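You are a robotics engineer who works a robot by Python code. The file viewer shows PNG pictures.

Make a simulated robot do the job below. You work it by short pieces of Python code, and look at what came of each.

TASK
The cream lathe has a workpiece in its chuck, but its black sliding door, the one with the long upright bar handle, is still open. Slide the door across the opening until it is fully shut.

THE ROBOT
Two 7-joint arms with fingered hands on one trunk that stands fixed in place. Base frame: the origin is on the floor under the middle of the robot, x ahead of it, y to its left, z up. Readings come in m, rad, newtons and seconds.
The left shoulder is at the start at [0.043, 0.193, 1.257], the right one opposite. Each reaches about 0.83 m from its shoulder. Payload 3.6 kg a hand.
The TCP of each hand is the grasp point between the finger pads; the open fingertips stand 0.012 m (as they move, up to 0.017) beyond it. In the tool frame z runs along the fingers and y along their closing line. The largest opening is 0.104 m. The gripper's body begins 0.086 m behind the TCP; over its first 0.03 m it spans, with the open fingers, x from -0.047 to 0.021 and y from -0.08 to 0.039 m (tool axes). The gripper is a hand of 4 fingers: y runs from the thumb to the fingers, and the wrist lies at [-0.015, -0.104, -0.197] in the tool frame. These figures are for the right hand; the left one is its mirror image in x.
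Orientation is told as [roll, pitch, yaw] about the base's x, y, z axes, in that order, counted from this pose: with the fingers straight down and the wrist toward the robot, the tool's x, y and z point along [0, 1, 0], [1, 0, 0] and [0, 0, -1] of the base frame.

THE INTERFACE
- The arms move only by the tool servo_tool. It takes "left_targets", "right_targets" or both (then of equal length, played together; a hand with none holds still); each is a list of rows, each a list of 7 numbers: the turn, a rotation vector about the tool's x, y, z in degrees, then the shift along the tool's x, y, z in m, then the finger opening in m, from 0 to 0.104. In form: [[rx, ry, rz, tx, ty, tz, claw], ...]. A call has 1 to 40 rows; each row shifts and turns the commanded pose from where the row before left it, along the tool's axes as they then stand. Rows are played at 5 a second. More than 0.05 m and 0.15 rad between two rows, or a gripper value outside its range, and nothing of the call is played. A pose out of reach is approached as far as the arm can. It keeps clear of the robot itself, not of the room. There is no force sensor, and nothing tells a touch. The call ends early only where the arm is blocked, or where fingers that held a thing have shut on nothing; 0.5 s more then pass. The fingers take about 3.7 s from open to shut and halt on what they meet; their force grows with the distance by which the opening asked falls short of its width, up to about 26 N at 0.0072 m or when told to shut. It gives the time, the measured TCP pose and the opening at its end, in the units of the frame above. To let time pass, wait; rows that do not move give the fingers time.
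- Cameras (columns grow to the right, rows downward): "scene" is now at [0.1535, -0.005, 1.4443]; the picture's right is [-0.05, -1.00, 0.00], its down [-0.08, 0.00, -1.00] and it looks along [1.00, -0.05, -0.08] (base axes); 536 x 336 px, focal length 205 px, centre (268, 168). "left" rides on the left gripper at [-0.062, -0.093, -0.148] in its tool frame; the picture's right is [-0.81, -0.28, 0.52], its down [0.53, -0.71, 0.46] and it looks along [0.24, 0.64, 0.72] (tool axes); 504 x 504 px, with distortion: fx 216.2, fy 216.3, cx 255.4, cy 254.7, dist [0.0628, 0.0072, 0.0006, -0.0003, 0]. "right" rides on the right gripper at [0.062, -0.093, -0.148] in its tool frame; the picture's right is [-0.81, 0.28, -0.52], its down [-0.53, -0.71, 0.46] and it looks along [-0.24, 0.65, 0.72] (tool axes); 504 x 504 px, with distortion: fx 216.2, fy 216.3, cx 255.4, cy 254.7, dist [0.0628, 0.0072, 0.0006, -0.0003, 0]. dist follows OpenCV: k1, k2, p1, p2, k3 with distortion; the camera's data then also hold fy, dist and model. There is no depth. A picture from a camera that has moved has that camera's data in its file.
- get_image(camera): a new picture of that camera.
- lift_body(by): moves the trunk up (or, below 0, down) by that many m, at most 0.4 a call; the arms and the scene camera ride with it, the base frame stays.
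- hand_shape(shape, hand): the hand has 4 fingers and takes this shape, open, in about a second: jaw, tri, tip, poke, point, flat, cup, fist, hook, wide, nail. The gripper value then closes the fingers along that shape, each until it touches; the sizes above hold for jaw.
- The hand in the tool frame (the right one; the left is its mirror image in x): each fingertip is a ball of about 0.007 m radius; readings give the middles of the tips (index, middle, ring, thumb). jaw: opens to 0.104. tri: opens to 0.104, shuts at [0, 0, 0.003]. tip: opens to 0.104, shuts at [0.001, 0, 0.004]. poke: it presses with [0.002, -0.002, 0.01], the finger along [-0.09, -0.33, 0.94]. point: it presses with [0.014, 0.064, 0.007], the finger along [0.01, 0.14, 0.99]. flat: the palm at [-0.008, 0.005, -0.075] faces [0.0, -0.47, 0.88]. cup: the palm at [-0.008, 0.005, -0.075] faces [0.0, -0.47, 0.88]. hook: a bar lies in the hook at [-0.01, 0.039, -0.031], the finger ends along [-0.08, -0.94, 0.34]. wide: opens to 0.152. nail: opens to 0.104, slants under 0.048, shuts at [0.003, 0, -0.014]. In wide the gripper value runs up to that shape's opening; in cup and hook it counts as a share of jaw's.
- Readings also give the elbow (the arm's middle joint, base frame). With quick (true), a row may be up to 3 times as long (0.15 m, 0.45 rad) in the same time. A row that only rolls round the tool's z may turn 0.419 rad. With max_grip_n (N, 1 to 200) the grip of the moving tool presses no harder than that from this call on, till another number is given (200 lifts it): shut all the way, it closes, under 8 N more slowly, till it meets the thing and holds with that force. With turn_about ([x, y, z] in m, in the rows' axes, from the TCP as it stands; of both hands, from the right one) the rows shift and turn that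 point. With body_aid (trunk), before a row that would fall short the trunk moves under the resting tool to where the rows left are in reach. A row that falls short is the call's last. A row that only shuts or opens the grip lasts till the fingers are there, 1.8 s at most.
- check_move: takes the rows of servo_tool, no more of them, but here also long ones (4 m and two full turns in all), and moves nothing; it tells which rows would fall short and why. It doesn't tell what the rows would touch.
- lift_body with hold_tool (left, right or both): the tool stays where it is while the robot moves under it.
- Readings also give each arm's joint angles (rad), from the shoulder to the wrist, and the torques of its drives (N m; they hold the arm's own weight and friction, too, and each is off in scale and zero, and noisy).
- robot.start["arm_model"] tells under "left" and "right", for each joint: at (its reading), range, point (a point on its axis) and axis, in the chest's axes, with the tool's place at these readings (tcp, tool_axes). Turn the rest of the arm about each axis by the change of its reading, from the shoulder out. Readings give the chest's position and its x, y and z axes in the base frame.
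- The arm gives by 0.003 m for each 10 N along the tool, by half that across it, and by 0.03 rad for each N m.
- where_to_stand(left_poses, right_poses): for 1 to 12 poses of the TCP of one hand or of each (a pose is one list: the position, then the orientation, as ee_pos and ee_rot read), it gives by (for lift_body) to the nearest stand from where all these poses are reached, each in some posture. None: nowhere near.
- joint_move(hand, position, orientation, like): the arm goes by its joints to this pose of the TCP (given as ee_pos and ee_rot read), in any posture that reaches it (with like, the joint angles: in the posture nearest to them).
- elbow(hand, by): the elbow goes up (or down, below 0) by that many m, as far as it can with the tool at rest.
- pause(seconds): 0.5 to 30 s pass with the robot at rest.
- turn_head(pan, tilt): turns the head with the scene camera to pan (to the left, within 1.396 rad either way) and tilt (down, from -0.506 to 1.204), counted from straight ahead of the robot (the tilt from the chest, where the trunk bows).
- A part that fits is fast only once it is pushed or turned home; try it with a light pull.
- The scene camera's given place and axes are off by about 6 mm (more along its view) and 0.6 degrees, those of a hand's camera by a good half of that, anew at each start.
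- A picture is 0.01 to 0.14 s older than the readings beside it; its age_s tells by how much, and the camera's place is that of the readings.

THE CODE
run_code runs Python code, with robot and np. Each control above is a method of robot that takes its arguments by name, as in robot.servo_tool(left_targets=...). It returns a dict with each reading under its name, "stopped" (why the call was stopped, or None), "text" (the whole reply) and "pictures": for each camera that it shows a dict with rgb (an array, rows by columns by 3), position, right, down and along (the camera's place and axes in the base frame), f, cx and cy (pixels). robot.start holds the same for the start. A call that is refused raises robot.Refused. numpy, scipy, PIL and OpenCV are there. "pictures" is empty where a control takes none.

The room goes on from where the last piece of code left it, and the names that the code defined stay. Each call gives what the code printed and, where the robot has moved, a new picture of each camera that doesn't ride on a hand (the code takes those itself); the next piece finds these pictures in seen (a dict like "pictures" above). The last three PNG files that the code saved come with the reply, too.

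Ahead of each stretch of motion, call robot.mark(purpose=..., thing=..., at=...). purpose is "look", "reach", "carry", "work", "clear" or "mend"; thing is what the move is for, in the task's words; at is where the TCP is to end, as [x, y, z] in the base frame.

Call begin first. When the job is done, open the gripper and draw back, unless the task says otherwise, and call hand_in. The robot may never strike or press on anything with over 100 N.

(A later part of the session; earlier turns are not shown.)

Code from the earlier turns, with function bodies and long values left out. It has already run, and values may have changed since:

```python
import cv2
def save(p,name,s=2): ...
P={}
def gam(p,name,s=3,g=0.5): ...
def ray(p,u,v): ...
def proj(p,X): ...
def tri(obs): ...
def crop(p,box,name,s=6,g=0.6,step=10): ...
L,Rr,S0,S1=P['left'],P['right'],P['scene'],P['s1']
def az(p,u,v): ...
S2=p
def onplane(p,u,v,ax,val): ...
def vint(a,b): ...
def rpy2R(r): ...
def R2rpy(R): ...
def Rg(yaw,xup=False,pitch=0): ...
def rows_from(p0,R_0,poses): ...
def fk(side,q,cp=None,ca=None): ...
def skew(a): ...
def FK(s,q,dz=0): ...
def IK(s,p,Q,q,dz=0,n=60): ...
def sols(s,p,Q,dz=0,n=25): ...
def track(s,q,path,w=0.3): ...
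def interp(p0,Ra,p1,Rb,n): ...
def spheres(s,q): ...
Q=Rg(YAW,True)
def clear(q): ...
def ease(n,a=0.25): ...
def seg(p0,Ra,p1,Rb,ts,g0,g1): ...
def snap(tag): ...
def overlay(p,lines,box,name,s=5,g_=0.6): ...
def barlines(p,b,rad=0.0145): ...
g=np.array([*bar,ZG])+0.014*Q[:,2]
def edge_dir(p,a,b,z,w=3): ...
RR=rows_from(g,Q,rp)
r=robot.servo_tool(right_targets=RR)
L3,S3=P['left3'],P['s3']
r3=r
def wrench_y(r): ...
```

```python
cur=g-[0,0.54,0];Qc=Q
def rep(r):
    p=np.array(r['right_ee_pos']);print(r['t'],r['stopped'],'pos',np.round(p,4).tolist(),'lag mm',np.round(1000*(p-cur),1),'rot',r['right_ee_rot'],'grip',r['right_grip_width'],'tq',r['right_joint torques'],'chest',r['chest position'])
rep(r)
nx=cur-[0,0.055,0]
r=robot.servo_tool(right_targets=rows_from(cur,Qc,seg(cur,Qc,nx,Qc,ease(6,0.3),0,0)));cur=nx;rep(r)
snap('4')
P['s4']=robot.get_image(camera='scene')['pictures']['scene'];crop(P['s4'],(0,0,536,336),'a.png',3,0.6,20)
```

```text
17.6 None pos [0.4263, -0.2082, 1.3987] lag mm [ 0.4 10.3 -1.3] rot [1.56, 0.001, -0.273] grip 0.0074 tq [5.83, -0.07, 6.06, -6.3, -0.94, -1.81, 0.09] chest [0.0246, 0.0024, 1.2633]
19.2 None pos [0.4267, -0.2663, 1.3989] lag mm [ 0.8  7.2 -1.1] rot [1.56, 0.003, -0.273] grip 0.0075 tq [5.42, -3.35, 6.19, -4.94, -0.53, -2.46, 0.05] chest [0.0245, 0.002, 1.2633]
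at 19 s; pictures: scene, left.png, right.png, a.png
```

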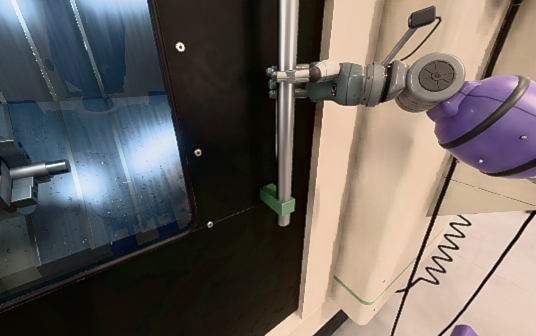

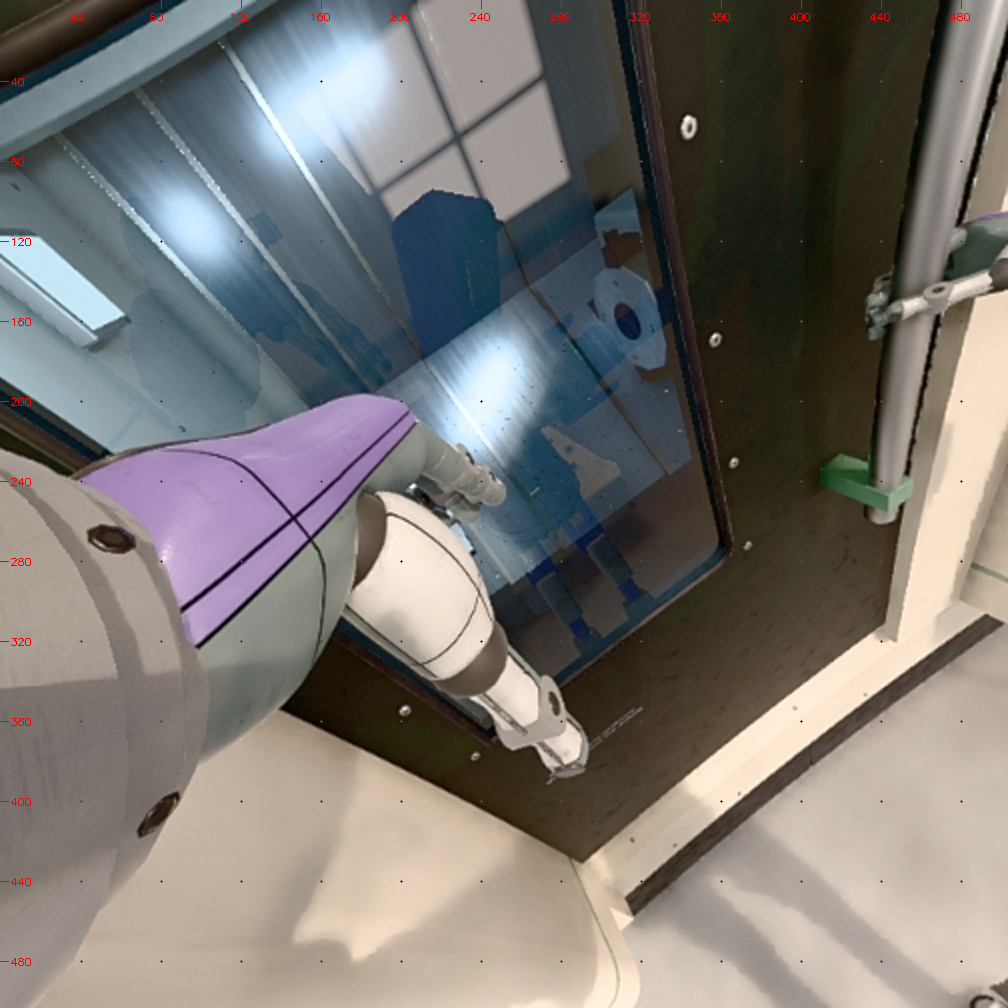

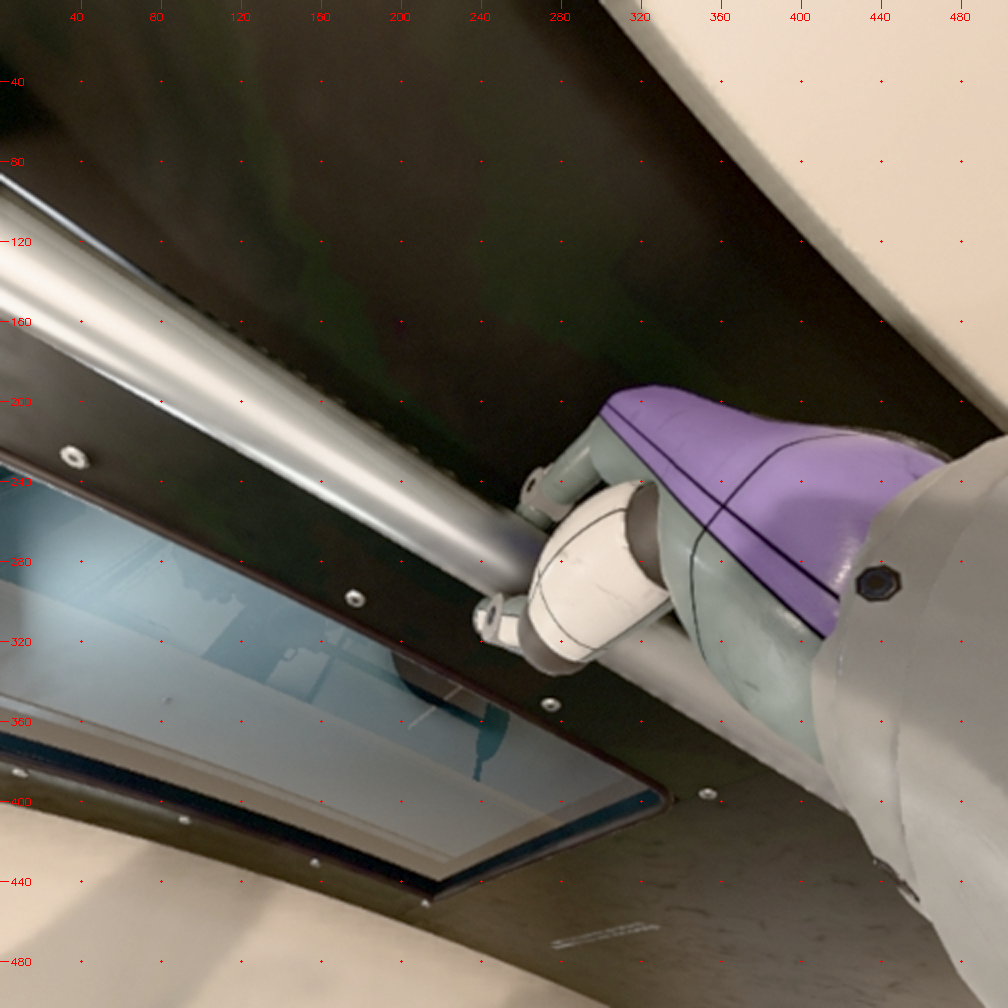

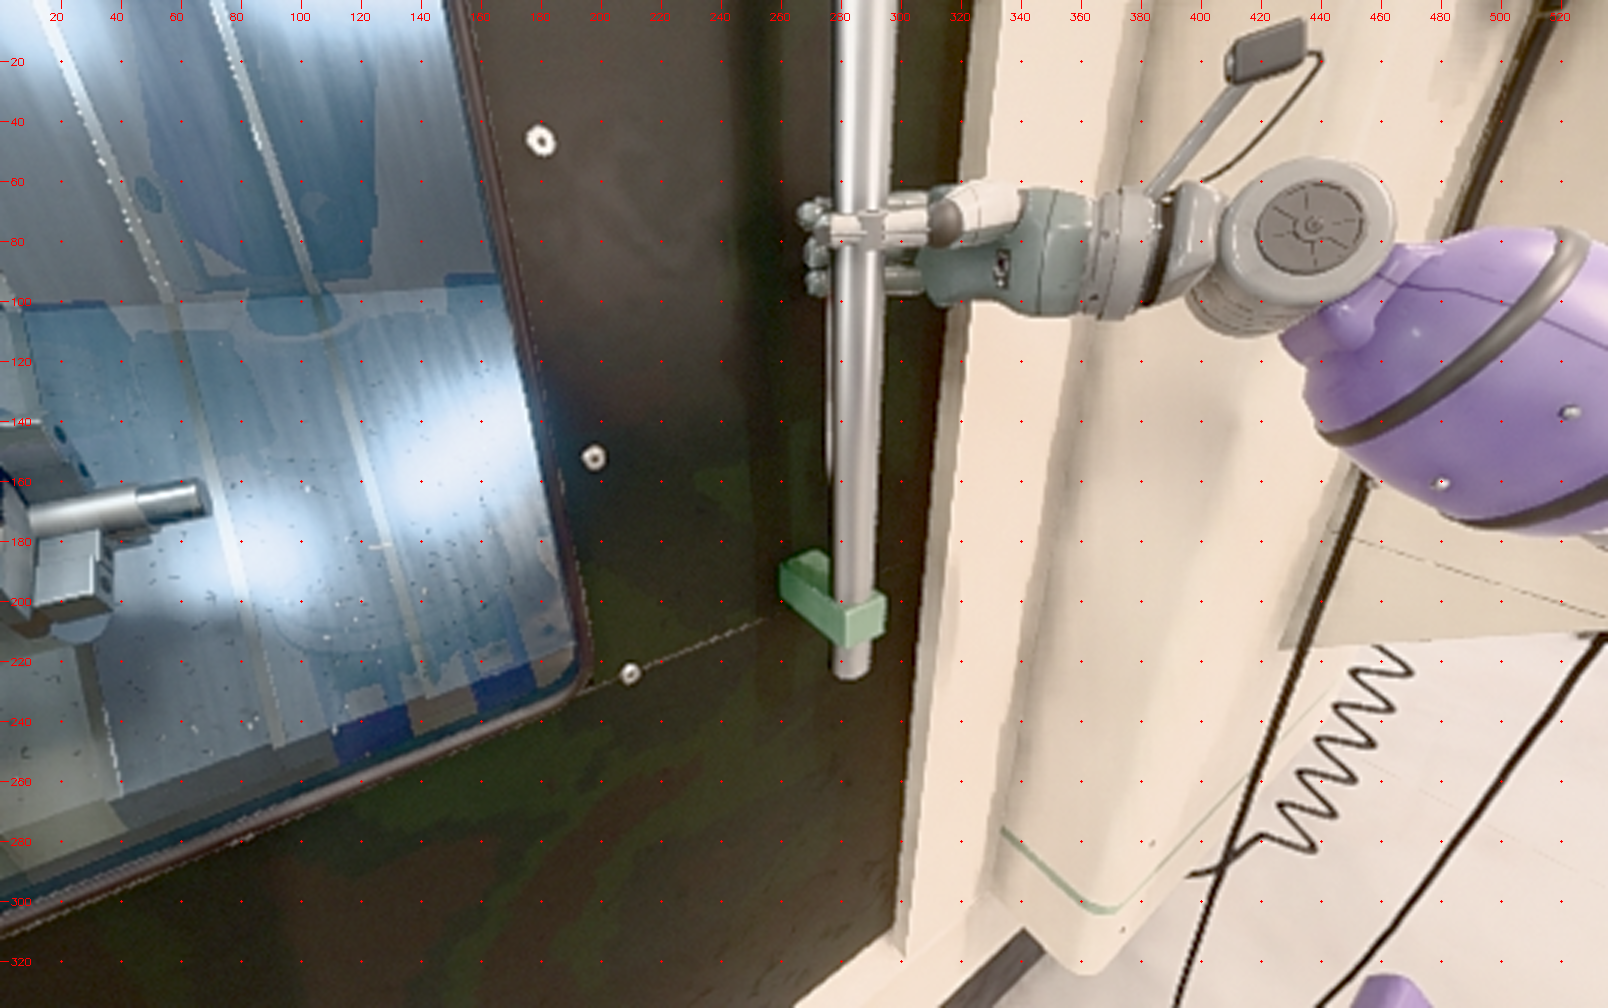

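```python
R4=P['right4']
print('jamb front edge',vint((R4,400,97),(Rr,330,363.5)),vint((R4,400,97),(S2,321,130)),vint((R4,400,97),(L3,470,220)))
y_prev=r['right_ee_pos'][1]
for k in range(3):
    nx=cur-[0,0.014,0]
    r=robot.servo_tool(right_targets=rows_from(cur,Qc,[(nx,Qc,0)]));cur=nx;rep(r)
    y=r['right_ee_pos'][1]
    if r['stopped'] or y_prev-y<0.009 or y-cur[1]>0.0135 or r['right_grip_width']>0.010: break
    y_prev=y
```

```text
jamb front edge [ 0.449 -0.416] [ 0.448 -0.415] [ 0.448 -0.415]
19.9 None pos [0.4266, -0.2755, 1.3991] lag mm [ 0.7 12.  -0.9] rot [1.562, 0.006, -0.269] grip 0.0075 tq [5.13, -0.78, 6.15, -6.16, -0.97, -2.66, 0.07] chest [0.0245, 0.0024, 1.2633]
20.6 None pos [0.4261, -0.2902, 1.4] lag mm [ 0.2 11.3  0. ] rot [1.562, 0.004, -0.269] grip 0.0075 tq [4.95, -2.97, 7.16, -6.15, -0.91, -3.09, 0.1] chest [0.0243, 0.0025, 1.2636]
21.3 None pos [0.4261, -0.3033, 1.3998] lag mm [ 0.2 12.2 -0.2] rot [1.562, 0.004, -0.269] grip 0.0076 tq [5.57, -3.26, 6.48, -6.15, -0.78, -3.08, 0.11] chest [0.0242, 0.0025, 1.2636]
at 21 s; pictures: scene
```

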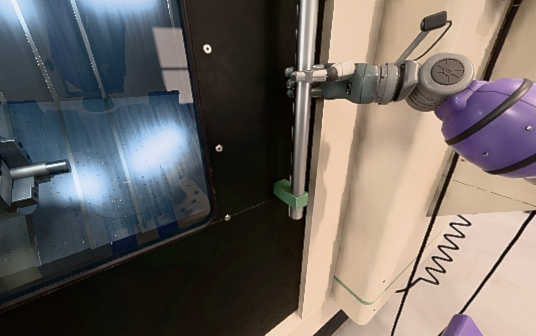

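```python
yawc=74.
def stepdoor(d,dyaw):
    global cur,Qc,yawc,r
    b=cur-0.016*Qc[:,2]-[0,d,0];Qn=Rg(yawc+dyaw,True);nx=b+0.016*Qn[:,2]
    r=robot.servo_tool(right_targets=rows_from(cur,Qc,[(nx,Qn,0)]));cur=nx;Qc=Qn;yawc+=dyaw;rep(r)
y_prev=r['right_ee_pos'][1]
for k in range(3):
    stepdoor(0.013,-5)
    y=r['right_ee_pos'][1]
    if r['stopped'] or y_prev-y<0.009 or y-cur[1]>0.016 or r['right_grip_width']>0.011: break
    y_prev=y
snap('5')
P['s5']=robot.get_image(camera='scene')['pictures']['scene'];crop(P['s5'],(0,0,536,336),'a.png',3,0.6,20)
```

```text
22.2 None pos [0.4278, -0.318, 1.3995] lag mm [ 0.6 11.  -0.5] rot [1.564, 0.002, -0.352] grip 0.0076 tq [4.88, -1.57, 6.29, -6.22, -1.27, -2.84, 0.06] chest [0.0245, 0.0025, 1.2636]
22.8 None pos [0.4293, -0.333, 1.4004] lag mm [0.8 9.5 0.4] rot [1.567, 0.007, -0.433] grip 0.0078 tq [4.51, -1.92, 6.57, -6.34, -1.53, -2.76, 0.08] chest [0.0244, 0.0023, 1.2636]
23.5 None pos [0.4313, -0.345, 1.4] lag mm [ 1.6 11.2  0. ] rot [1.564, 0.005, -0.519] grip 0.0084 tq [4.65, -0.65, 6.91, -6.56, -1.97, -2.48, 0.04] chest [0.0246, 0.0027, 1.2636]
at 24 s; pictures: scene, left.png, right.png, a.png
```

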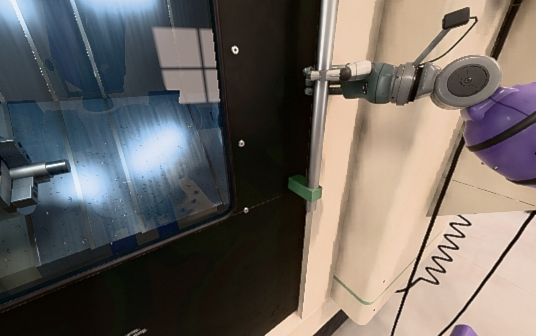

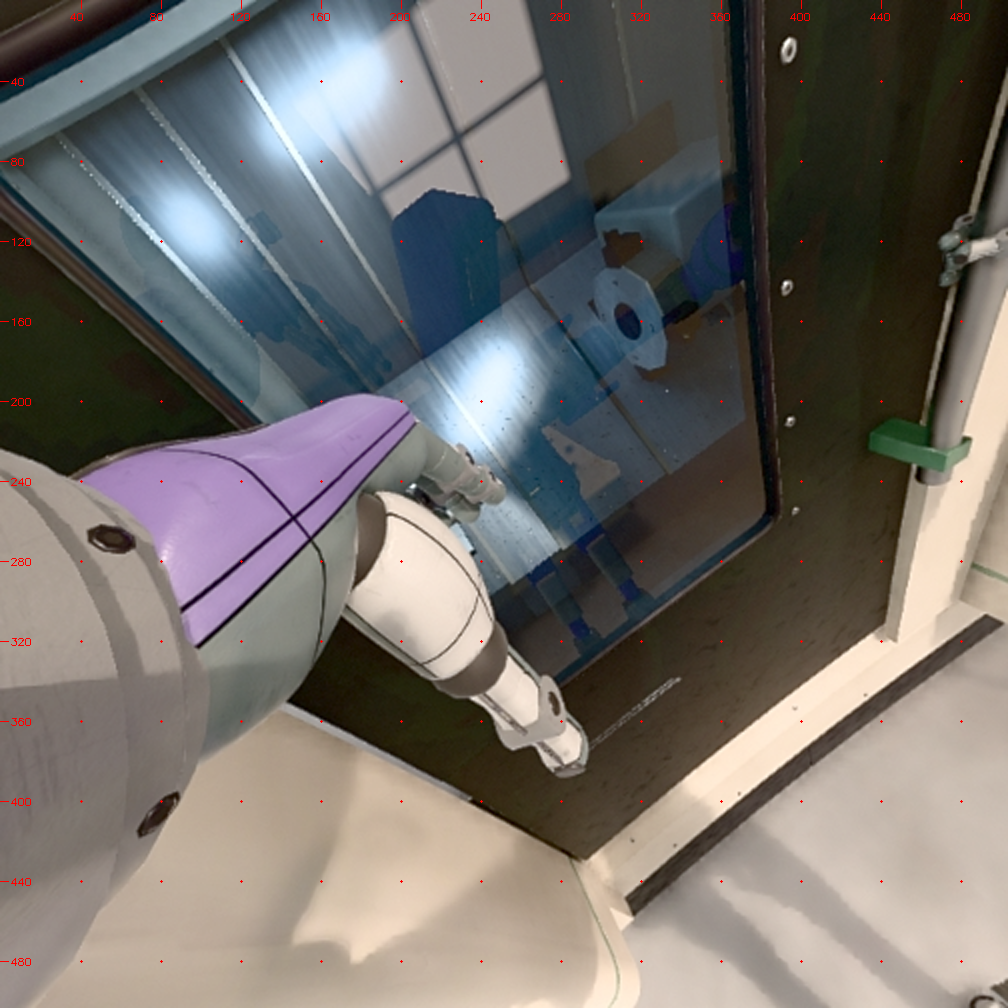

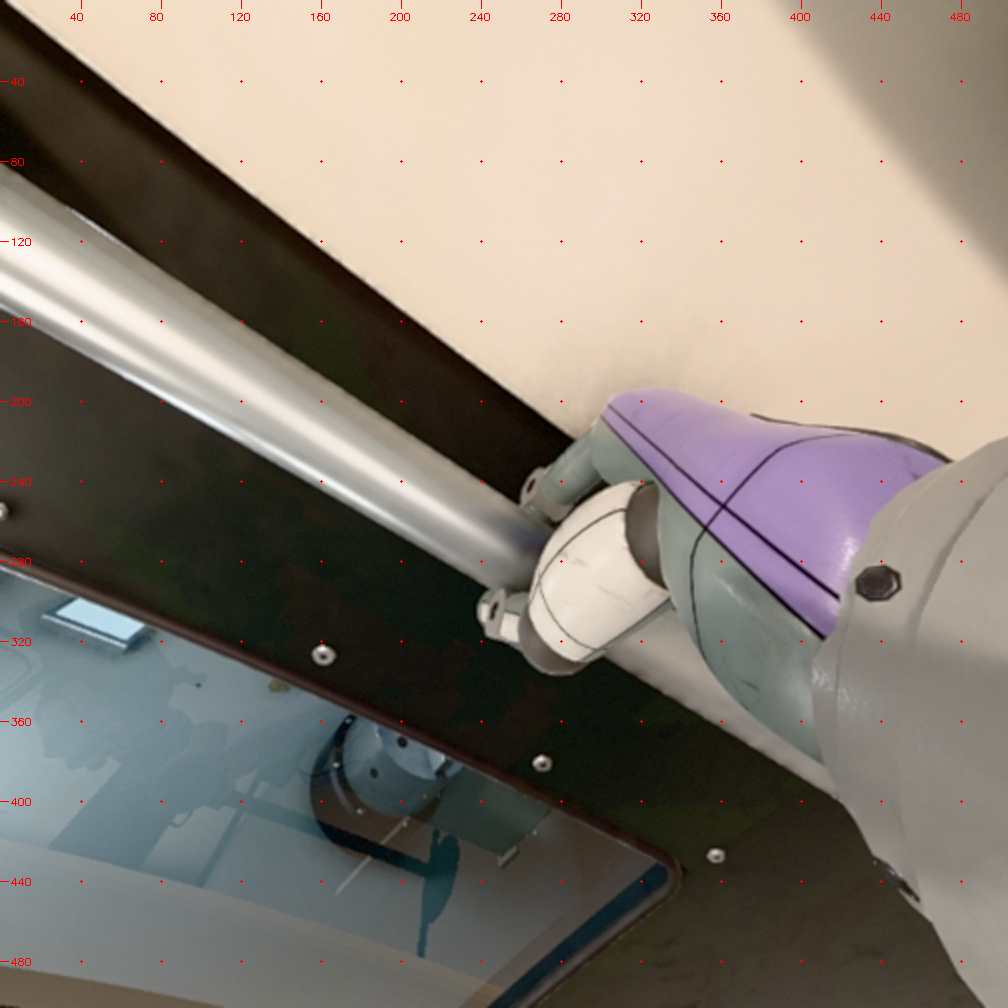

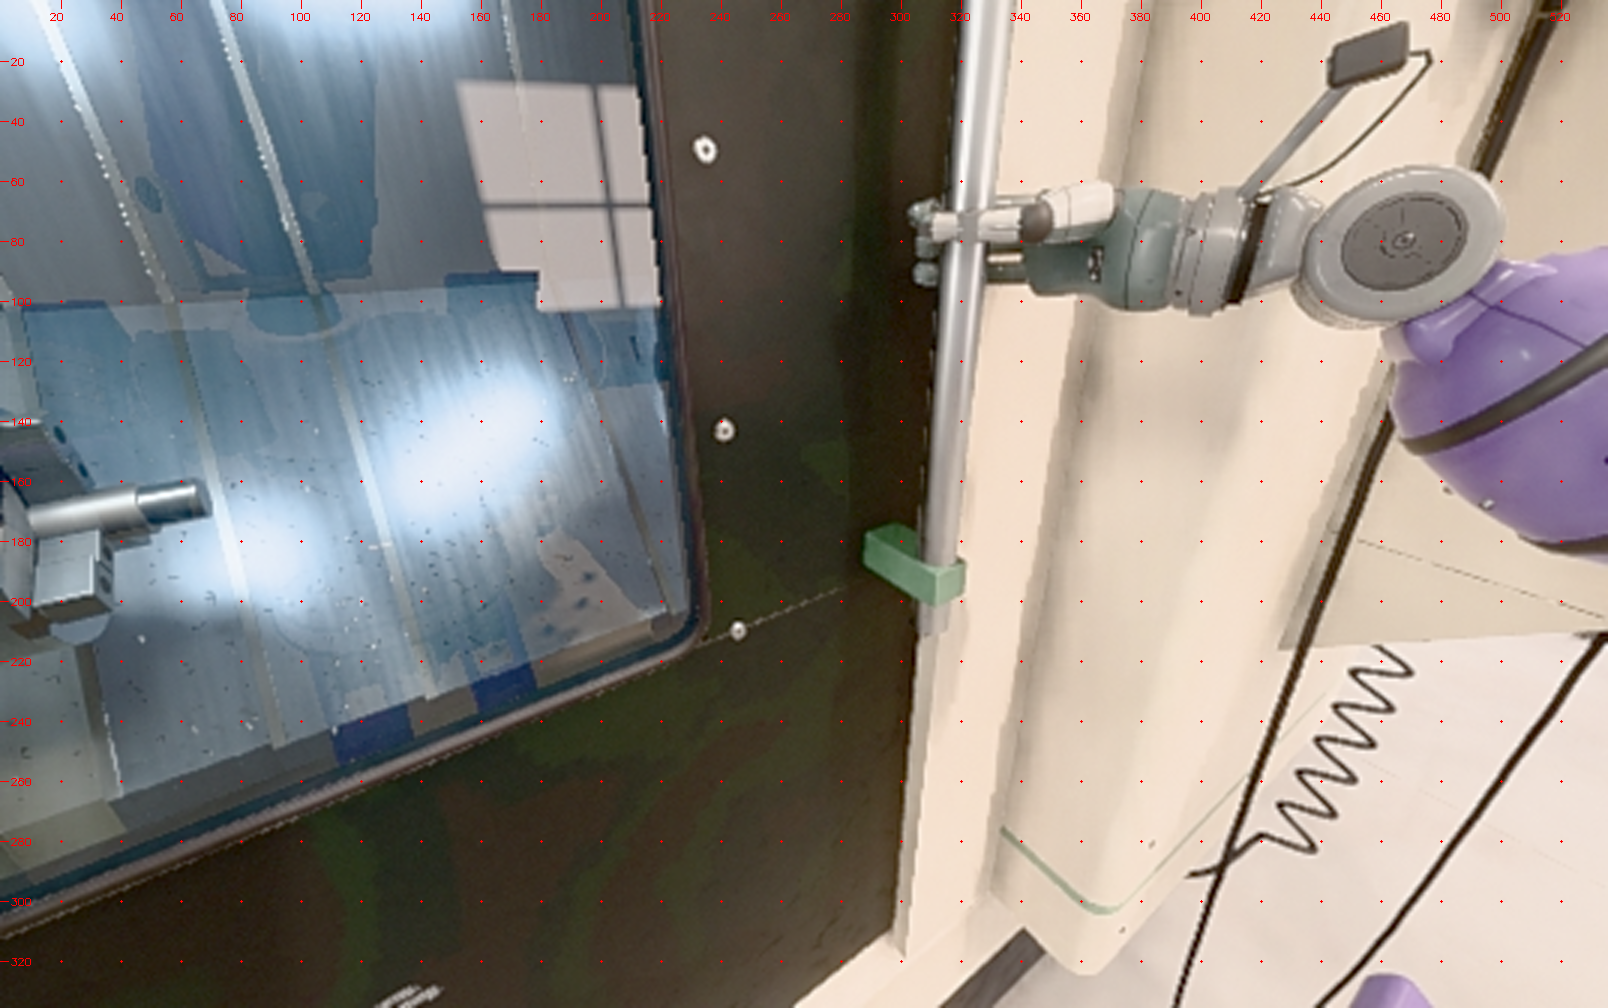

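```python
R5,L5,S5,S4,L4=P['right5'],P['left5'],P['s5'],P['s4'],P['left4']
def blob(p,u,v,w=8):
    G=p['rgb'].astype(float).mean(2);u=int(round(u));v=int(round(v));s=G[v-w:v+w+1,u-w:u+w+1]
    from scipy.ndimage import binary_fill_holes
    s=cv2.resize(s,None,fx=8,fy=8,interpolation=cv2.INTER_CUBIC);m=binary_fill_holes(s>np.median(s)+0.4*(s.max()-np.median(s)));yy,xx=np.nonzero(m)
    return u-w+(xx.mean()+.5)/8-.5,v-w+(yy.mean()+.5)/8-.5
for p,uvs in [(S3,[(133,44),(162,160),(181,236)]),(S4,[(180,46),(198,152),(210,224)]),(S5,[(235,49),(241,143),(246,210)]),(L3,[(311,89),(333,187)]),(L4,[(344,63),(357,169)]),(L5,[(394,24),(393,143)])]:
    print([np.round(onplane(p,*blob(p,*uv),0,0.482),4).tolist() for uv in uvs])
crop(R5,(190,150,350,350),'a.png',6,0.55)
crop(L5,(130,330,340,470),'b.png',6,0.55)
```

```text
[[0.482, -0.0823, 1.4358], [0.482, -0.0831, 1.2768], [0.482, -0.0837, 1.1158]]
[[0.482, -0.1397, 1.4364], [0.482, -0.1409, 1.2771], [0.482, -0.1422, 1.1159]]
[[0.482, -0.225, 1.4366], [0.482, -0.2268, 1.2775], [0.482, -0.2282, 1.1166]]
[[0.482, -0.0835, 1.5992], [0.482, -0.0826, 1.4422]]
[[0.482, -0.1402, 1.6011], [0.482, -0.1395, 1.4434]]
[[0.482, -0.2217, 1.6012], [0.482, -0.2199, 1.4455]]
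at 24 s; pictures: a.png, b.png
```

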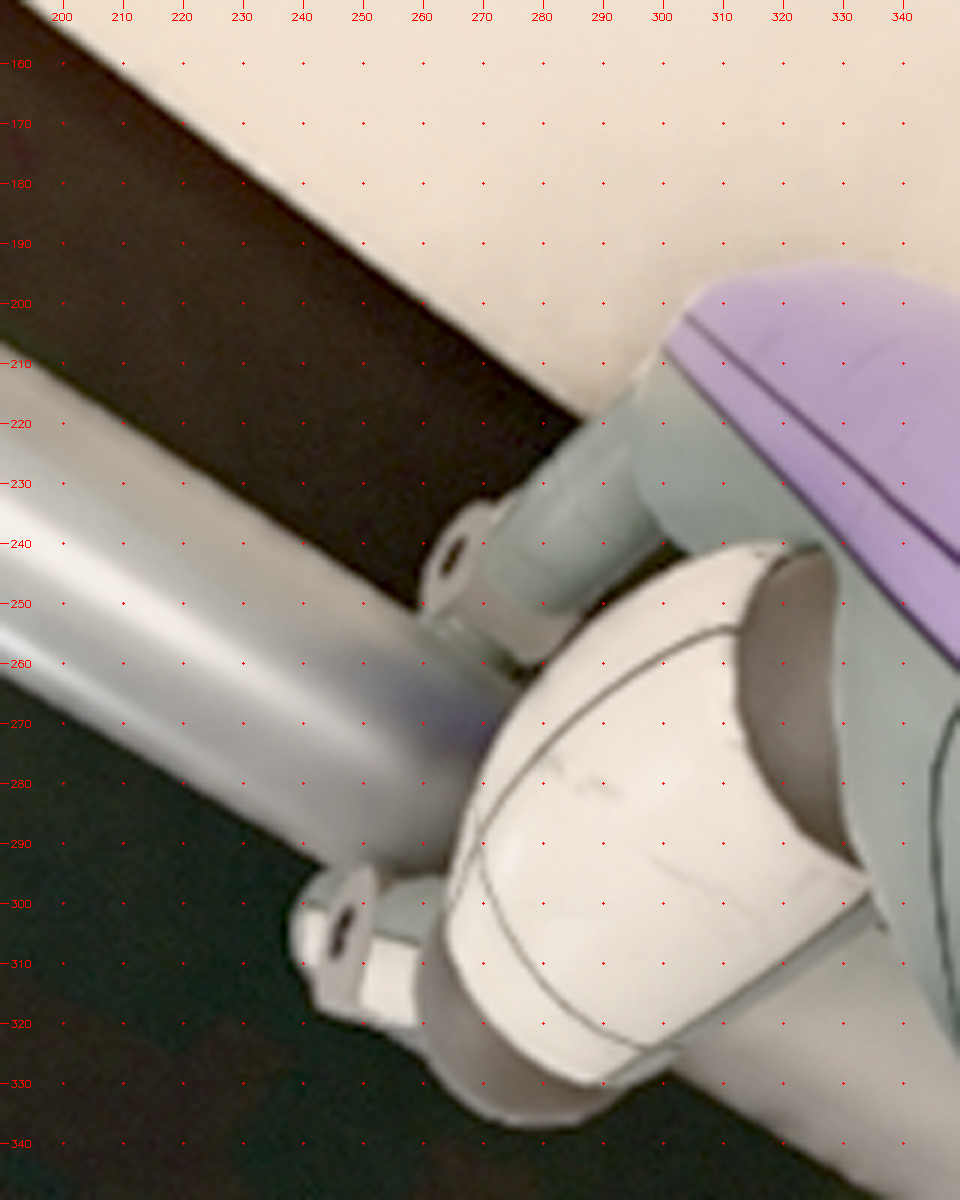

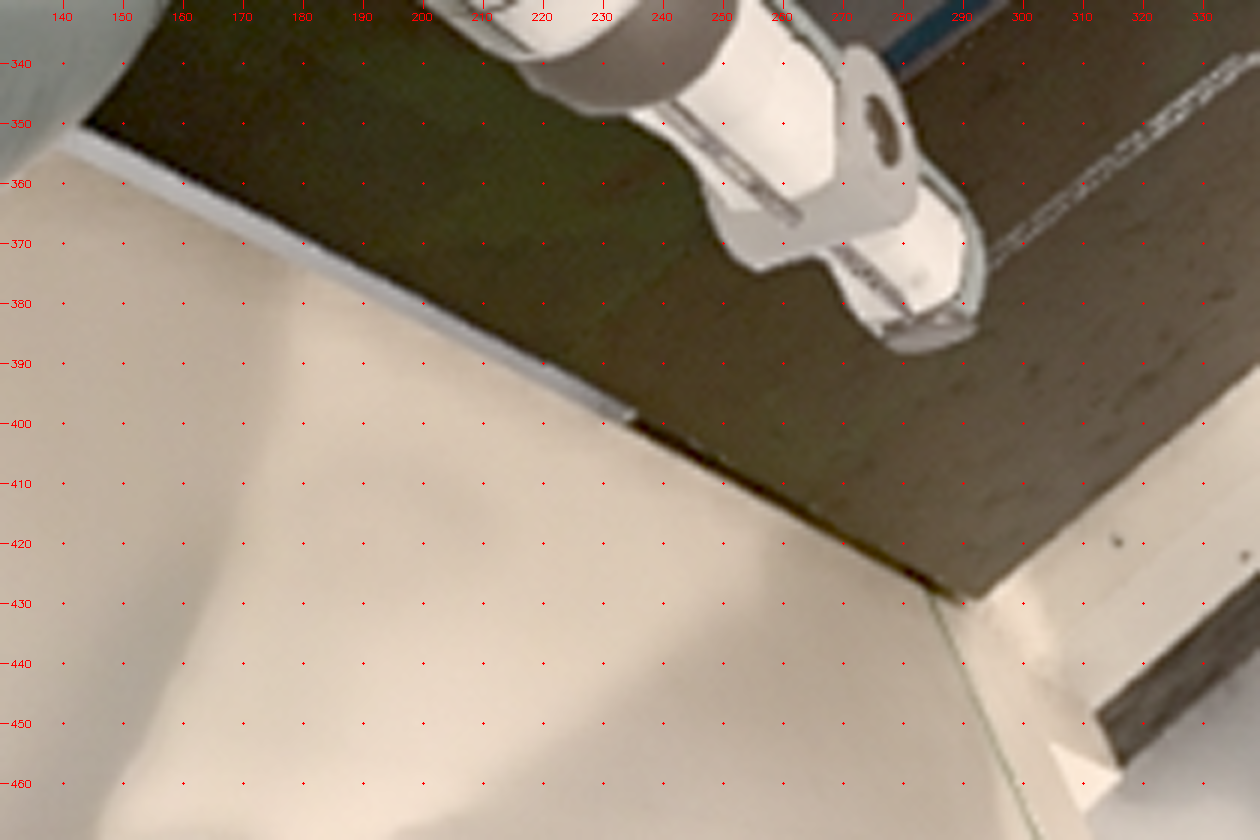

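```python
R3=P['right3']
crop(R3,(0,300,350,504),'b.png',4,0.7)
print('trail',onplane(L5,180,369.5,0,0.482),onplane(L5,180,374.5,0,0.482),onplane(L5,235,399,2,0.94))
print('jamb',vint((R4,400,97),(R5,250,192.5)),vint((S2,321,130),(R5,250,192.5)))
print('bar',vint((R5,220,223.5),(S5,327.5,130)),vint((R5,220,281.5),(S5,313.5,130)))
print(az(R5,220,223.5),az(R5,220,281.5))
for uv in [(265,242),(270,233),(276,232),(287,219),(298,209),(308,197),(325,193)]:
    print(uv,onplane(R5,*uv,2,1.414),onplane(R5,*uv,2,1.408))
print('sill end',tri([(L3,449.5,219),(Rr,273,354.5)]),onplane(L3,449.5,219,0,0.58),onplane(Rr,273,354.5,0,0.58))
print('sill front/back in L3',onplane(L3,445,238.5,0,0.527),onplane(L3,445,221.5,0,0.58))
```

```text
trail [0.482 0.378 1.291] [0.482 0.388 1.278] [0.537 0.421 0.94 ]
jamb [ 0.442 -0.414] [ 0.446 -0.413]
bar [ 0.41  -0.391] [ 0.414 -0.353]
(array([ 0.278, -0.43 ]), np.float64(16.503369665513738), np.float64(-2.4906696634338528)) (array([ 0.278, -0.43 ]), np.float64(29.29665223131841), np.float64(-10.53234552580709))
(265, 242) [ 0.461 -0.385  1.414] [ 0.483 -0.379  1.408]
(270, 233) [ 0.467 -0.393  1.414] [ 0.489 -0.389  1.408]
(276, 232) [ 0.453 -0.399  1.414] [ 0.474 -0.396  1.408]
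(287, 219) [ 0.451 -0.414  1.414] [ 0.472 -0.412  1.408]
(298, 209) [ 0.445 -0.425  1.414] [ 0.465 -0.425  1.408]
(308, 197) [ 0.444 -0.436  1.414] [ 0.464 -0.437  1.408]
(325, 193) [ 0.42  -0.444  1.414] [ 0.437 -0.445  1.408]
sill end (array([ 0.56 , -0.53 ,  0.977]), [0.000307288742306454, 0.00030728874230634813]) [ 0.58  -0.562  0.943] [ 0.58  -0.562  0.925]
sill front/back in L3 [ 0.527 -0.467  0.954] [ 0.58  -0.542  0.947]
at 24 s; pictures: b.png
```

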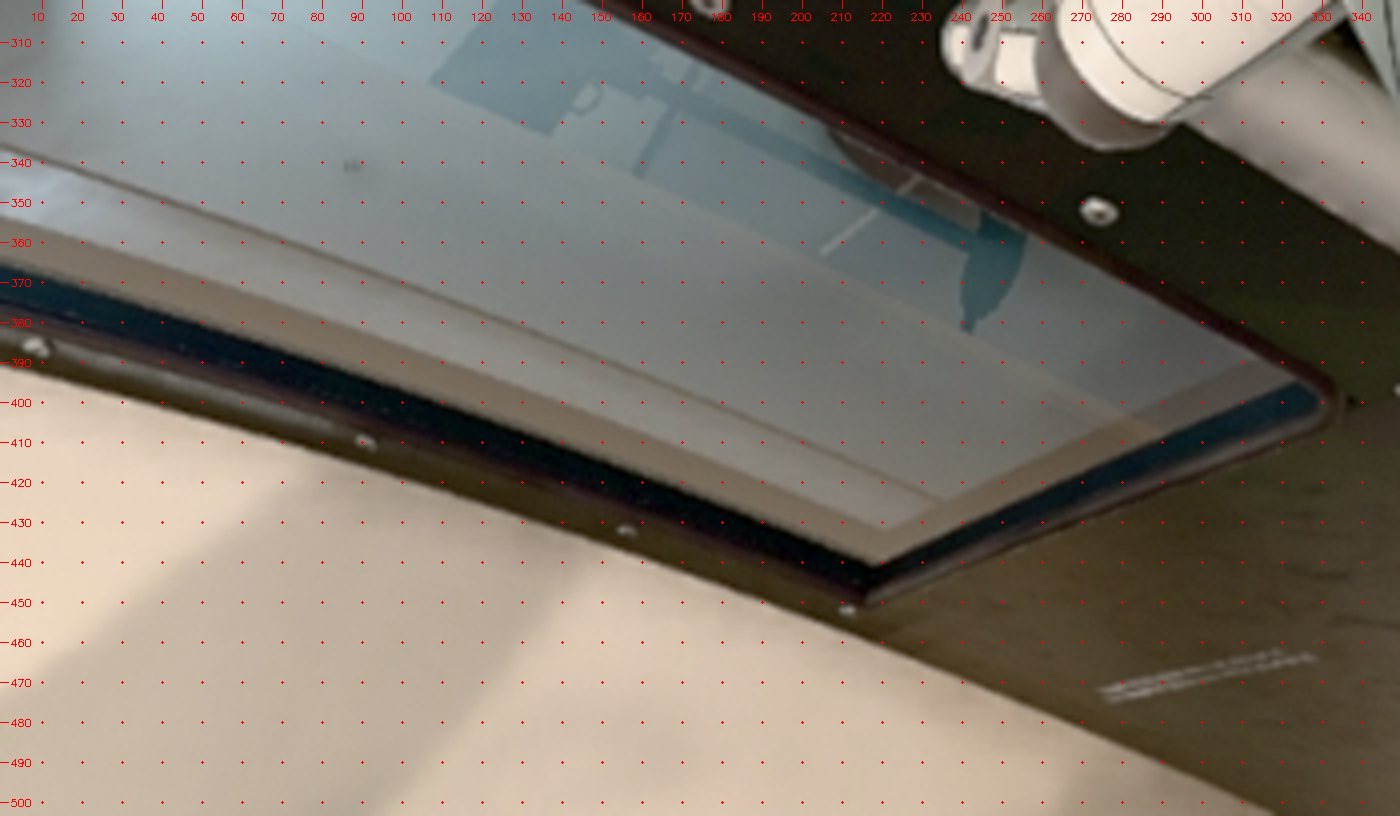

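```python
print('left reveal',onplane(R3,100,367,0,0.58),onplane(R3,200,410,0,0.58))
crop(S3,(225,50,325,115),'a.png',14,0.55,5)
crop(P['left2'],(150,305,240,385),'b.png',12,0.5,5)
crop(L3,(400,115,504,195),'c.png',12,0.5,5)
r5=r
def totool(X,r): return rpy2R(r['right_ee_rot']).T@(X-np.array(r['right_ee_pos']))
def fromtool(x,r): return rpy2R(r['right_ee_rot'])@np.array(x)+np.array(r['right_ee_pos'])
print(proj(S3,[fromtool(t,r3) for t in r3['right_fingertips']]),proj(L3,[fromtool(t,r3) for t in r3['right_fingertips']]))
print(r5['right_fingertips'],r5['right_joint angles'])
for uv in [(265,242),(270,233),(276,232),(287,219),(298,209),(308,197),(325,193)]:
    print(uv,[totool(onplane(R5,*uv,2,z),r5) for z in (1.412,1.416,1.42)])
```

```text
left reveal [0.58  0.445 1.485] [0.58  0.465 1.158]
[[239.663  70.663]
 [242.079  84.438]
 [243.26   95.033]
 [244.64   76.334]] [[410.957 168.378]
 [413.51  177.916]
 [412.23  183.558]
 [421.393 175.034]]
[[0.007, 0.0087, 0.0035], [-0.0112, 0.0012, 0.0008], [-0.0262, 0.0067, -0.0013], [-0.0001, -0.0089, 0.0001]] [2.524, 1.824, -1.616, 2.046, -1.187, 0.595, -1.778]
(265, 242) [array([ 0.012,  0.051, -0.015]), array([ 0.016,  0.04 , -0.025]), array([ 0.02 ,  0.029, -0.035])]
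(270, 233) [array([ 0.012,  0.06 , -0.019]), array([ 0.016,  0.049, -0.029]), array([ 0.02 ,  0.037, -0.039])]
(276, 232) [array([ 0.012,  0.051, -0.032]), array([ 0.016,  0.04 , -0.041]), array([ 0.02,  0.03, -0.05])]
(287, 219) [array([ 0.012,  0.057, -0.046]), array([ 0.016,  0.046, -0.054]), array([ 0.02 ,  0.034, -0.062])]
(298, 209) [array([ 0.012,  0.057, -0.06 ]), array([ 0.016,  0.046, -0.067]), array([ 0.02 ,  0.034, -0.074])]
(308, 197) [array([ 0.012,  0.062, -0.07 ]), array([ 0.016,  0.05 , -0.076]), array([ 0.02 ,  0.039, -0.083])]
(325, 193) [array([ 0.012,  0.044, -0.089]), array([ 0.016,  0.034, -0.094]), array([ 0.019,  0.023, -0.098])]
at 24 s; pictures: a.png, b.png, c.png
```

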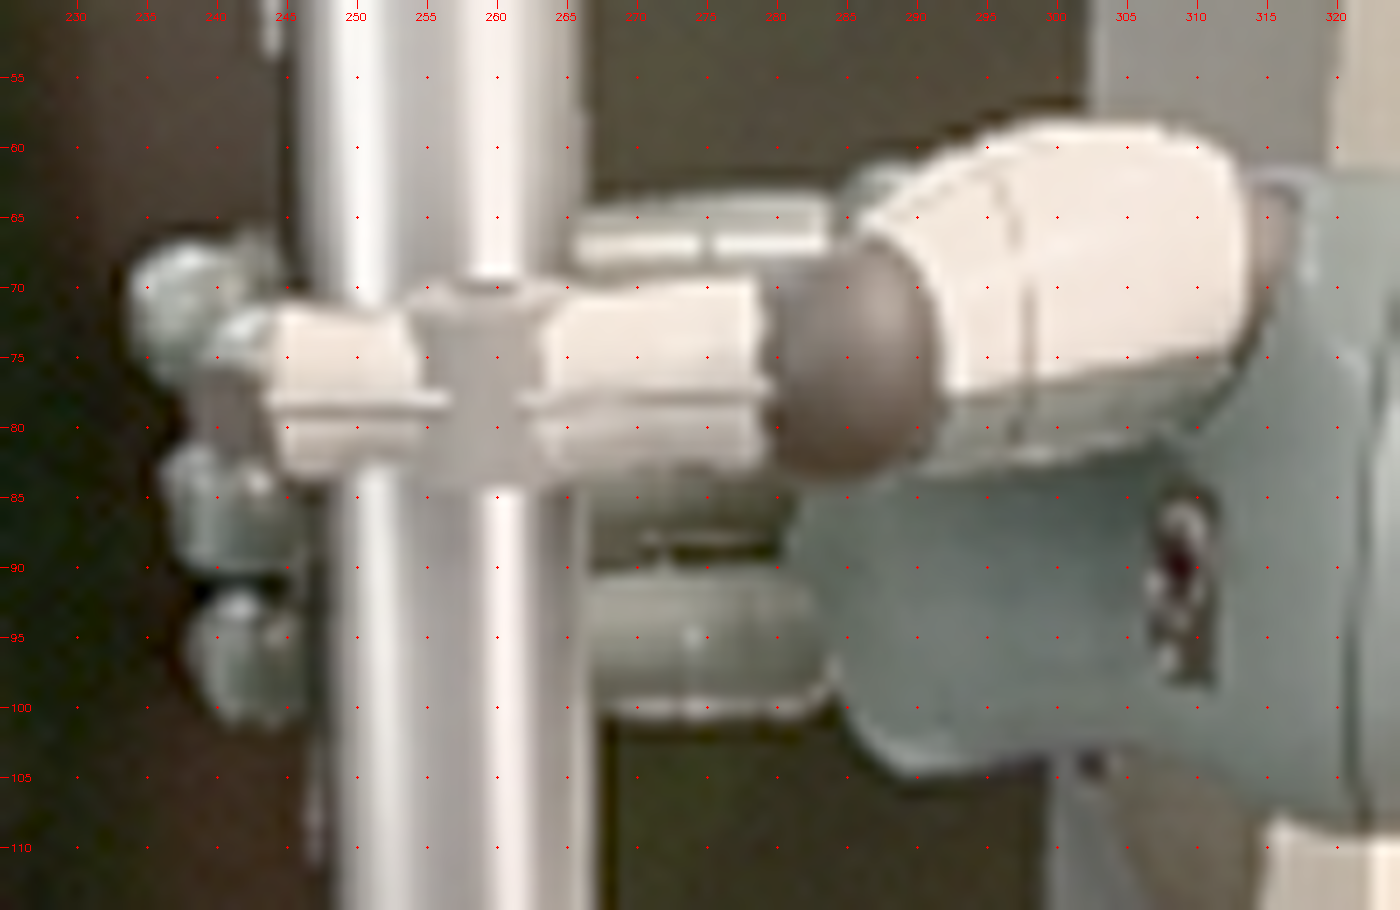

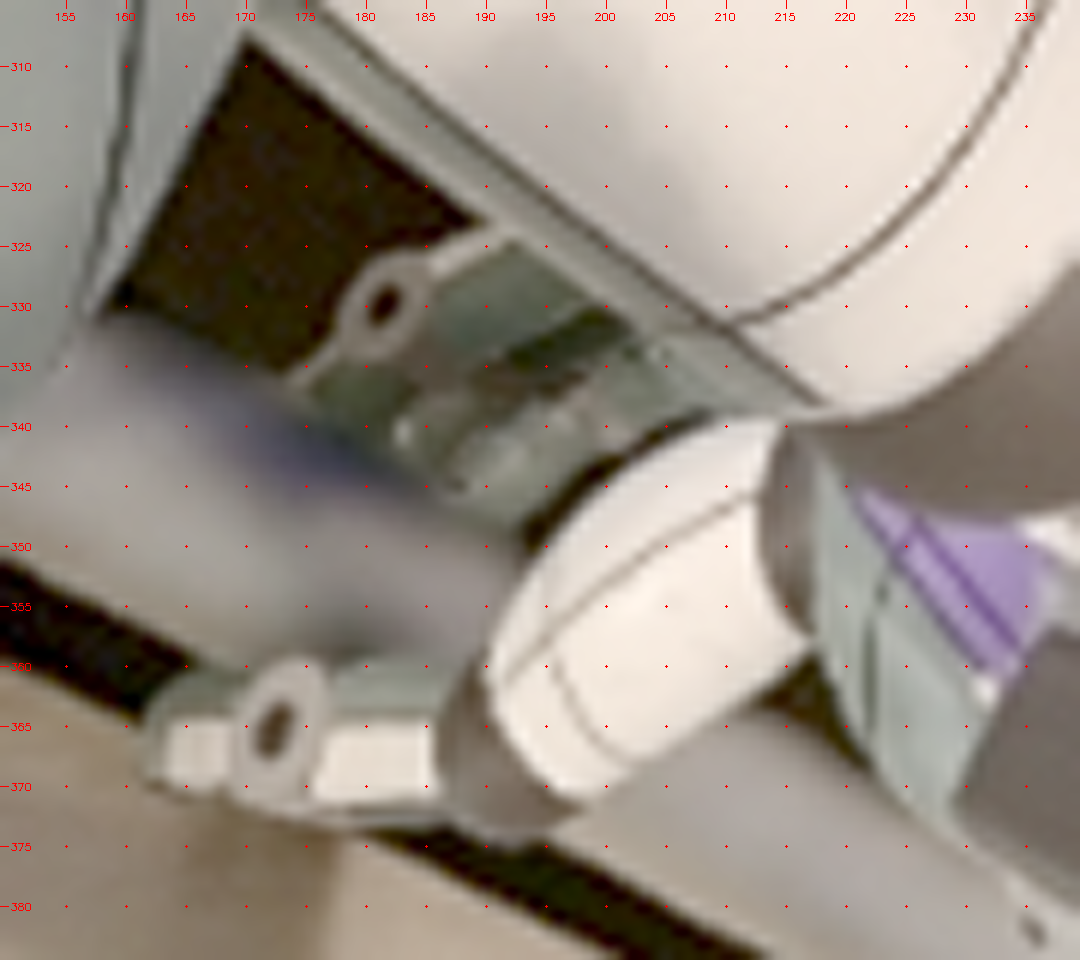

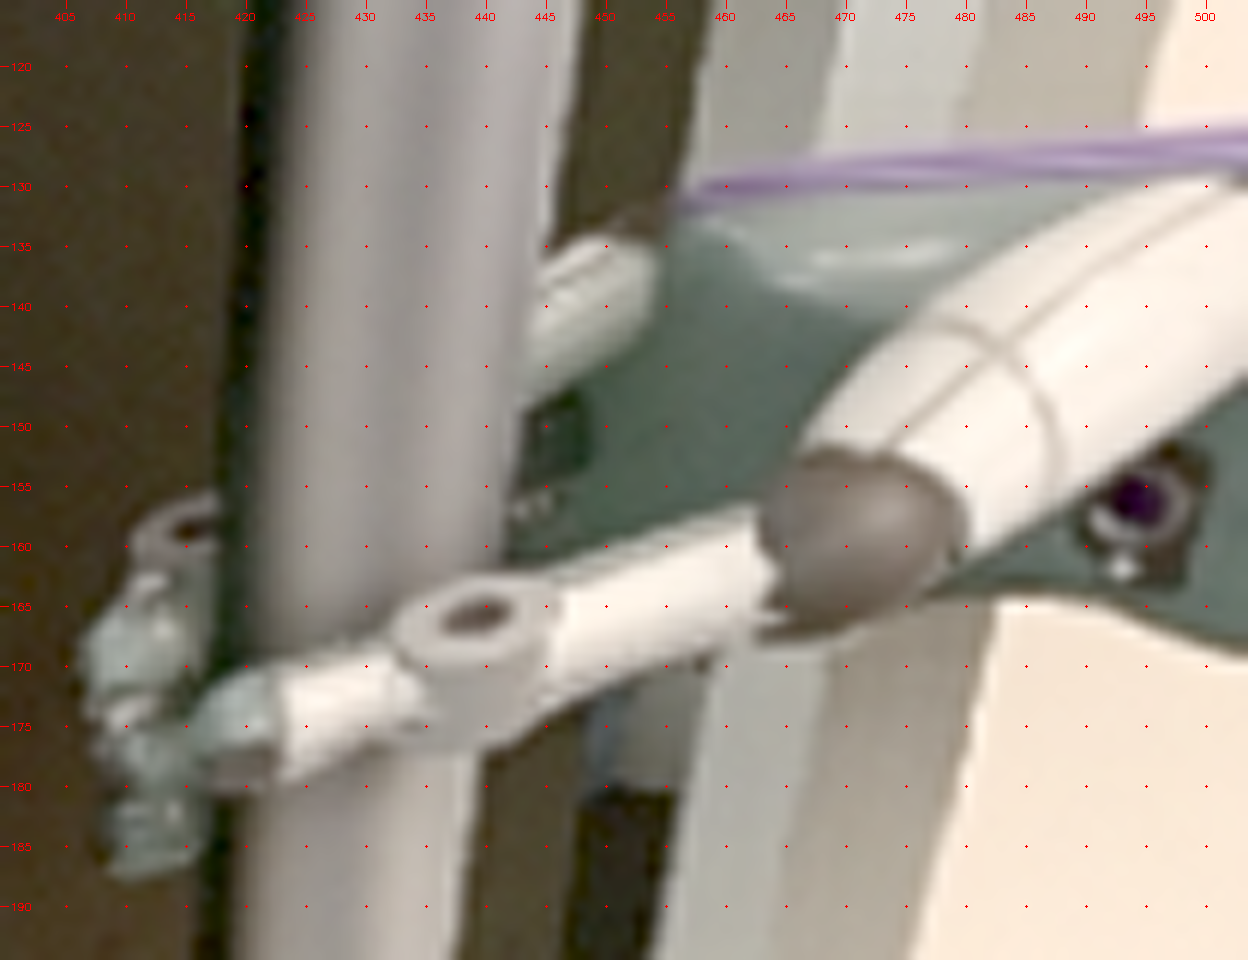

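```python
def vl(x,y,z0=0.94,z1=1.8): return ([x,y,z0],[x,y,z1])
overlay(L3,[vl(0.58,0.32),vl(0.58,0.45)],(0,20,300,420),'a.png',3,0.9)
def azs(p,uvs): return [(np.round(az(p,*uv)[0],3).tolist(),round(az(p,*uv)[1],2)) for uv in uvs]
crop(R4,(0,300,350,504),'b.png',4,0.9)
crop(L5,(195,370,260,420),'c.png',16,0.8,5)
print(azs(R3,[(0,335.5),(100,367.5),(170,396),(230,423)]))
```

```text
[([0.297, -0.325], np.float64(70.22)), ([0.297, -0.325], np.float64(69.89)), ([0.297, -0.325], np.float64(70.08)), ([0.297, -0.325], np.float64(70.32))]
at 24 s; pictures: a.png, b.png, c.png
```

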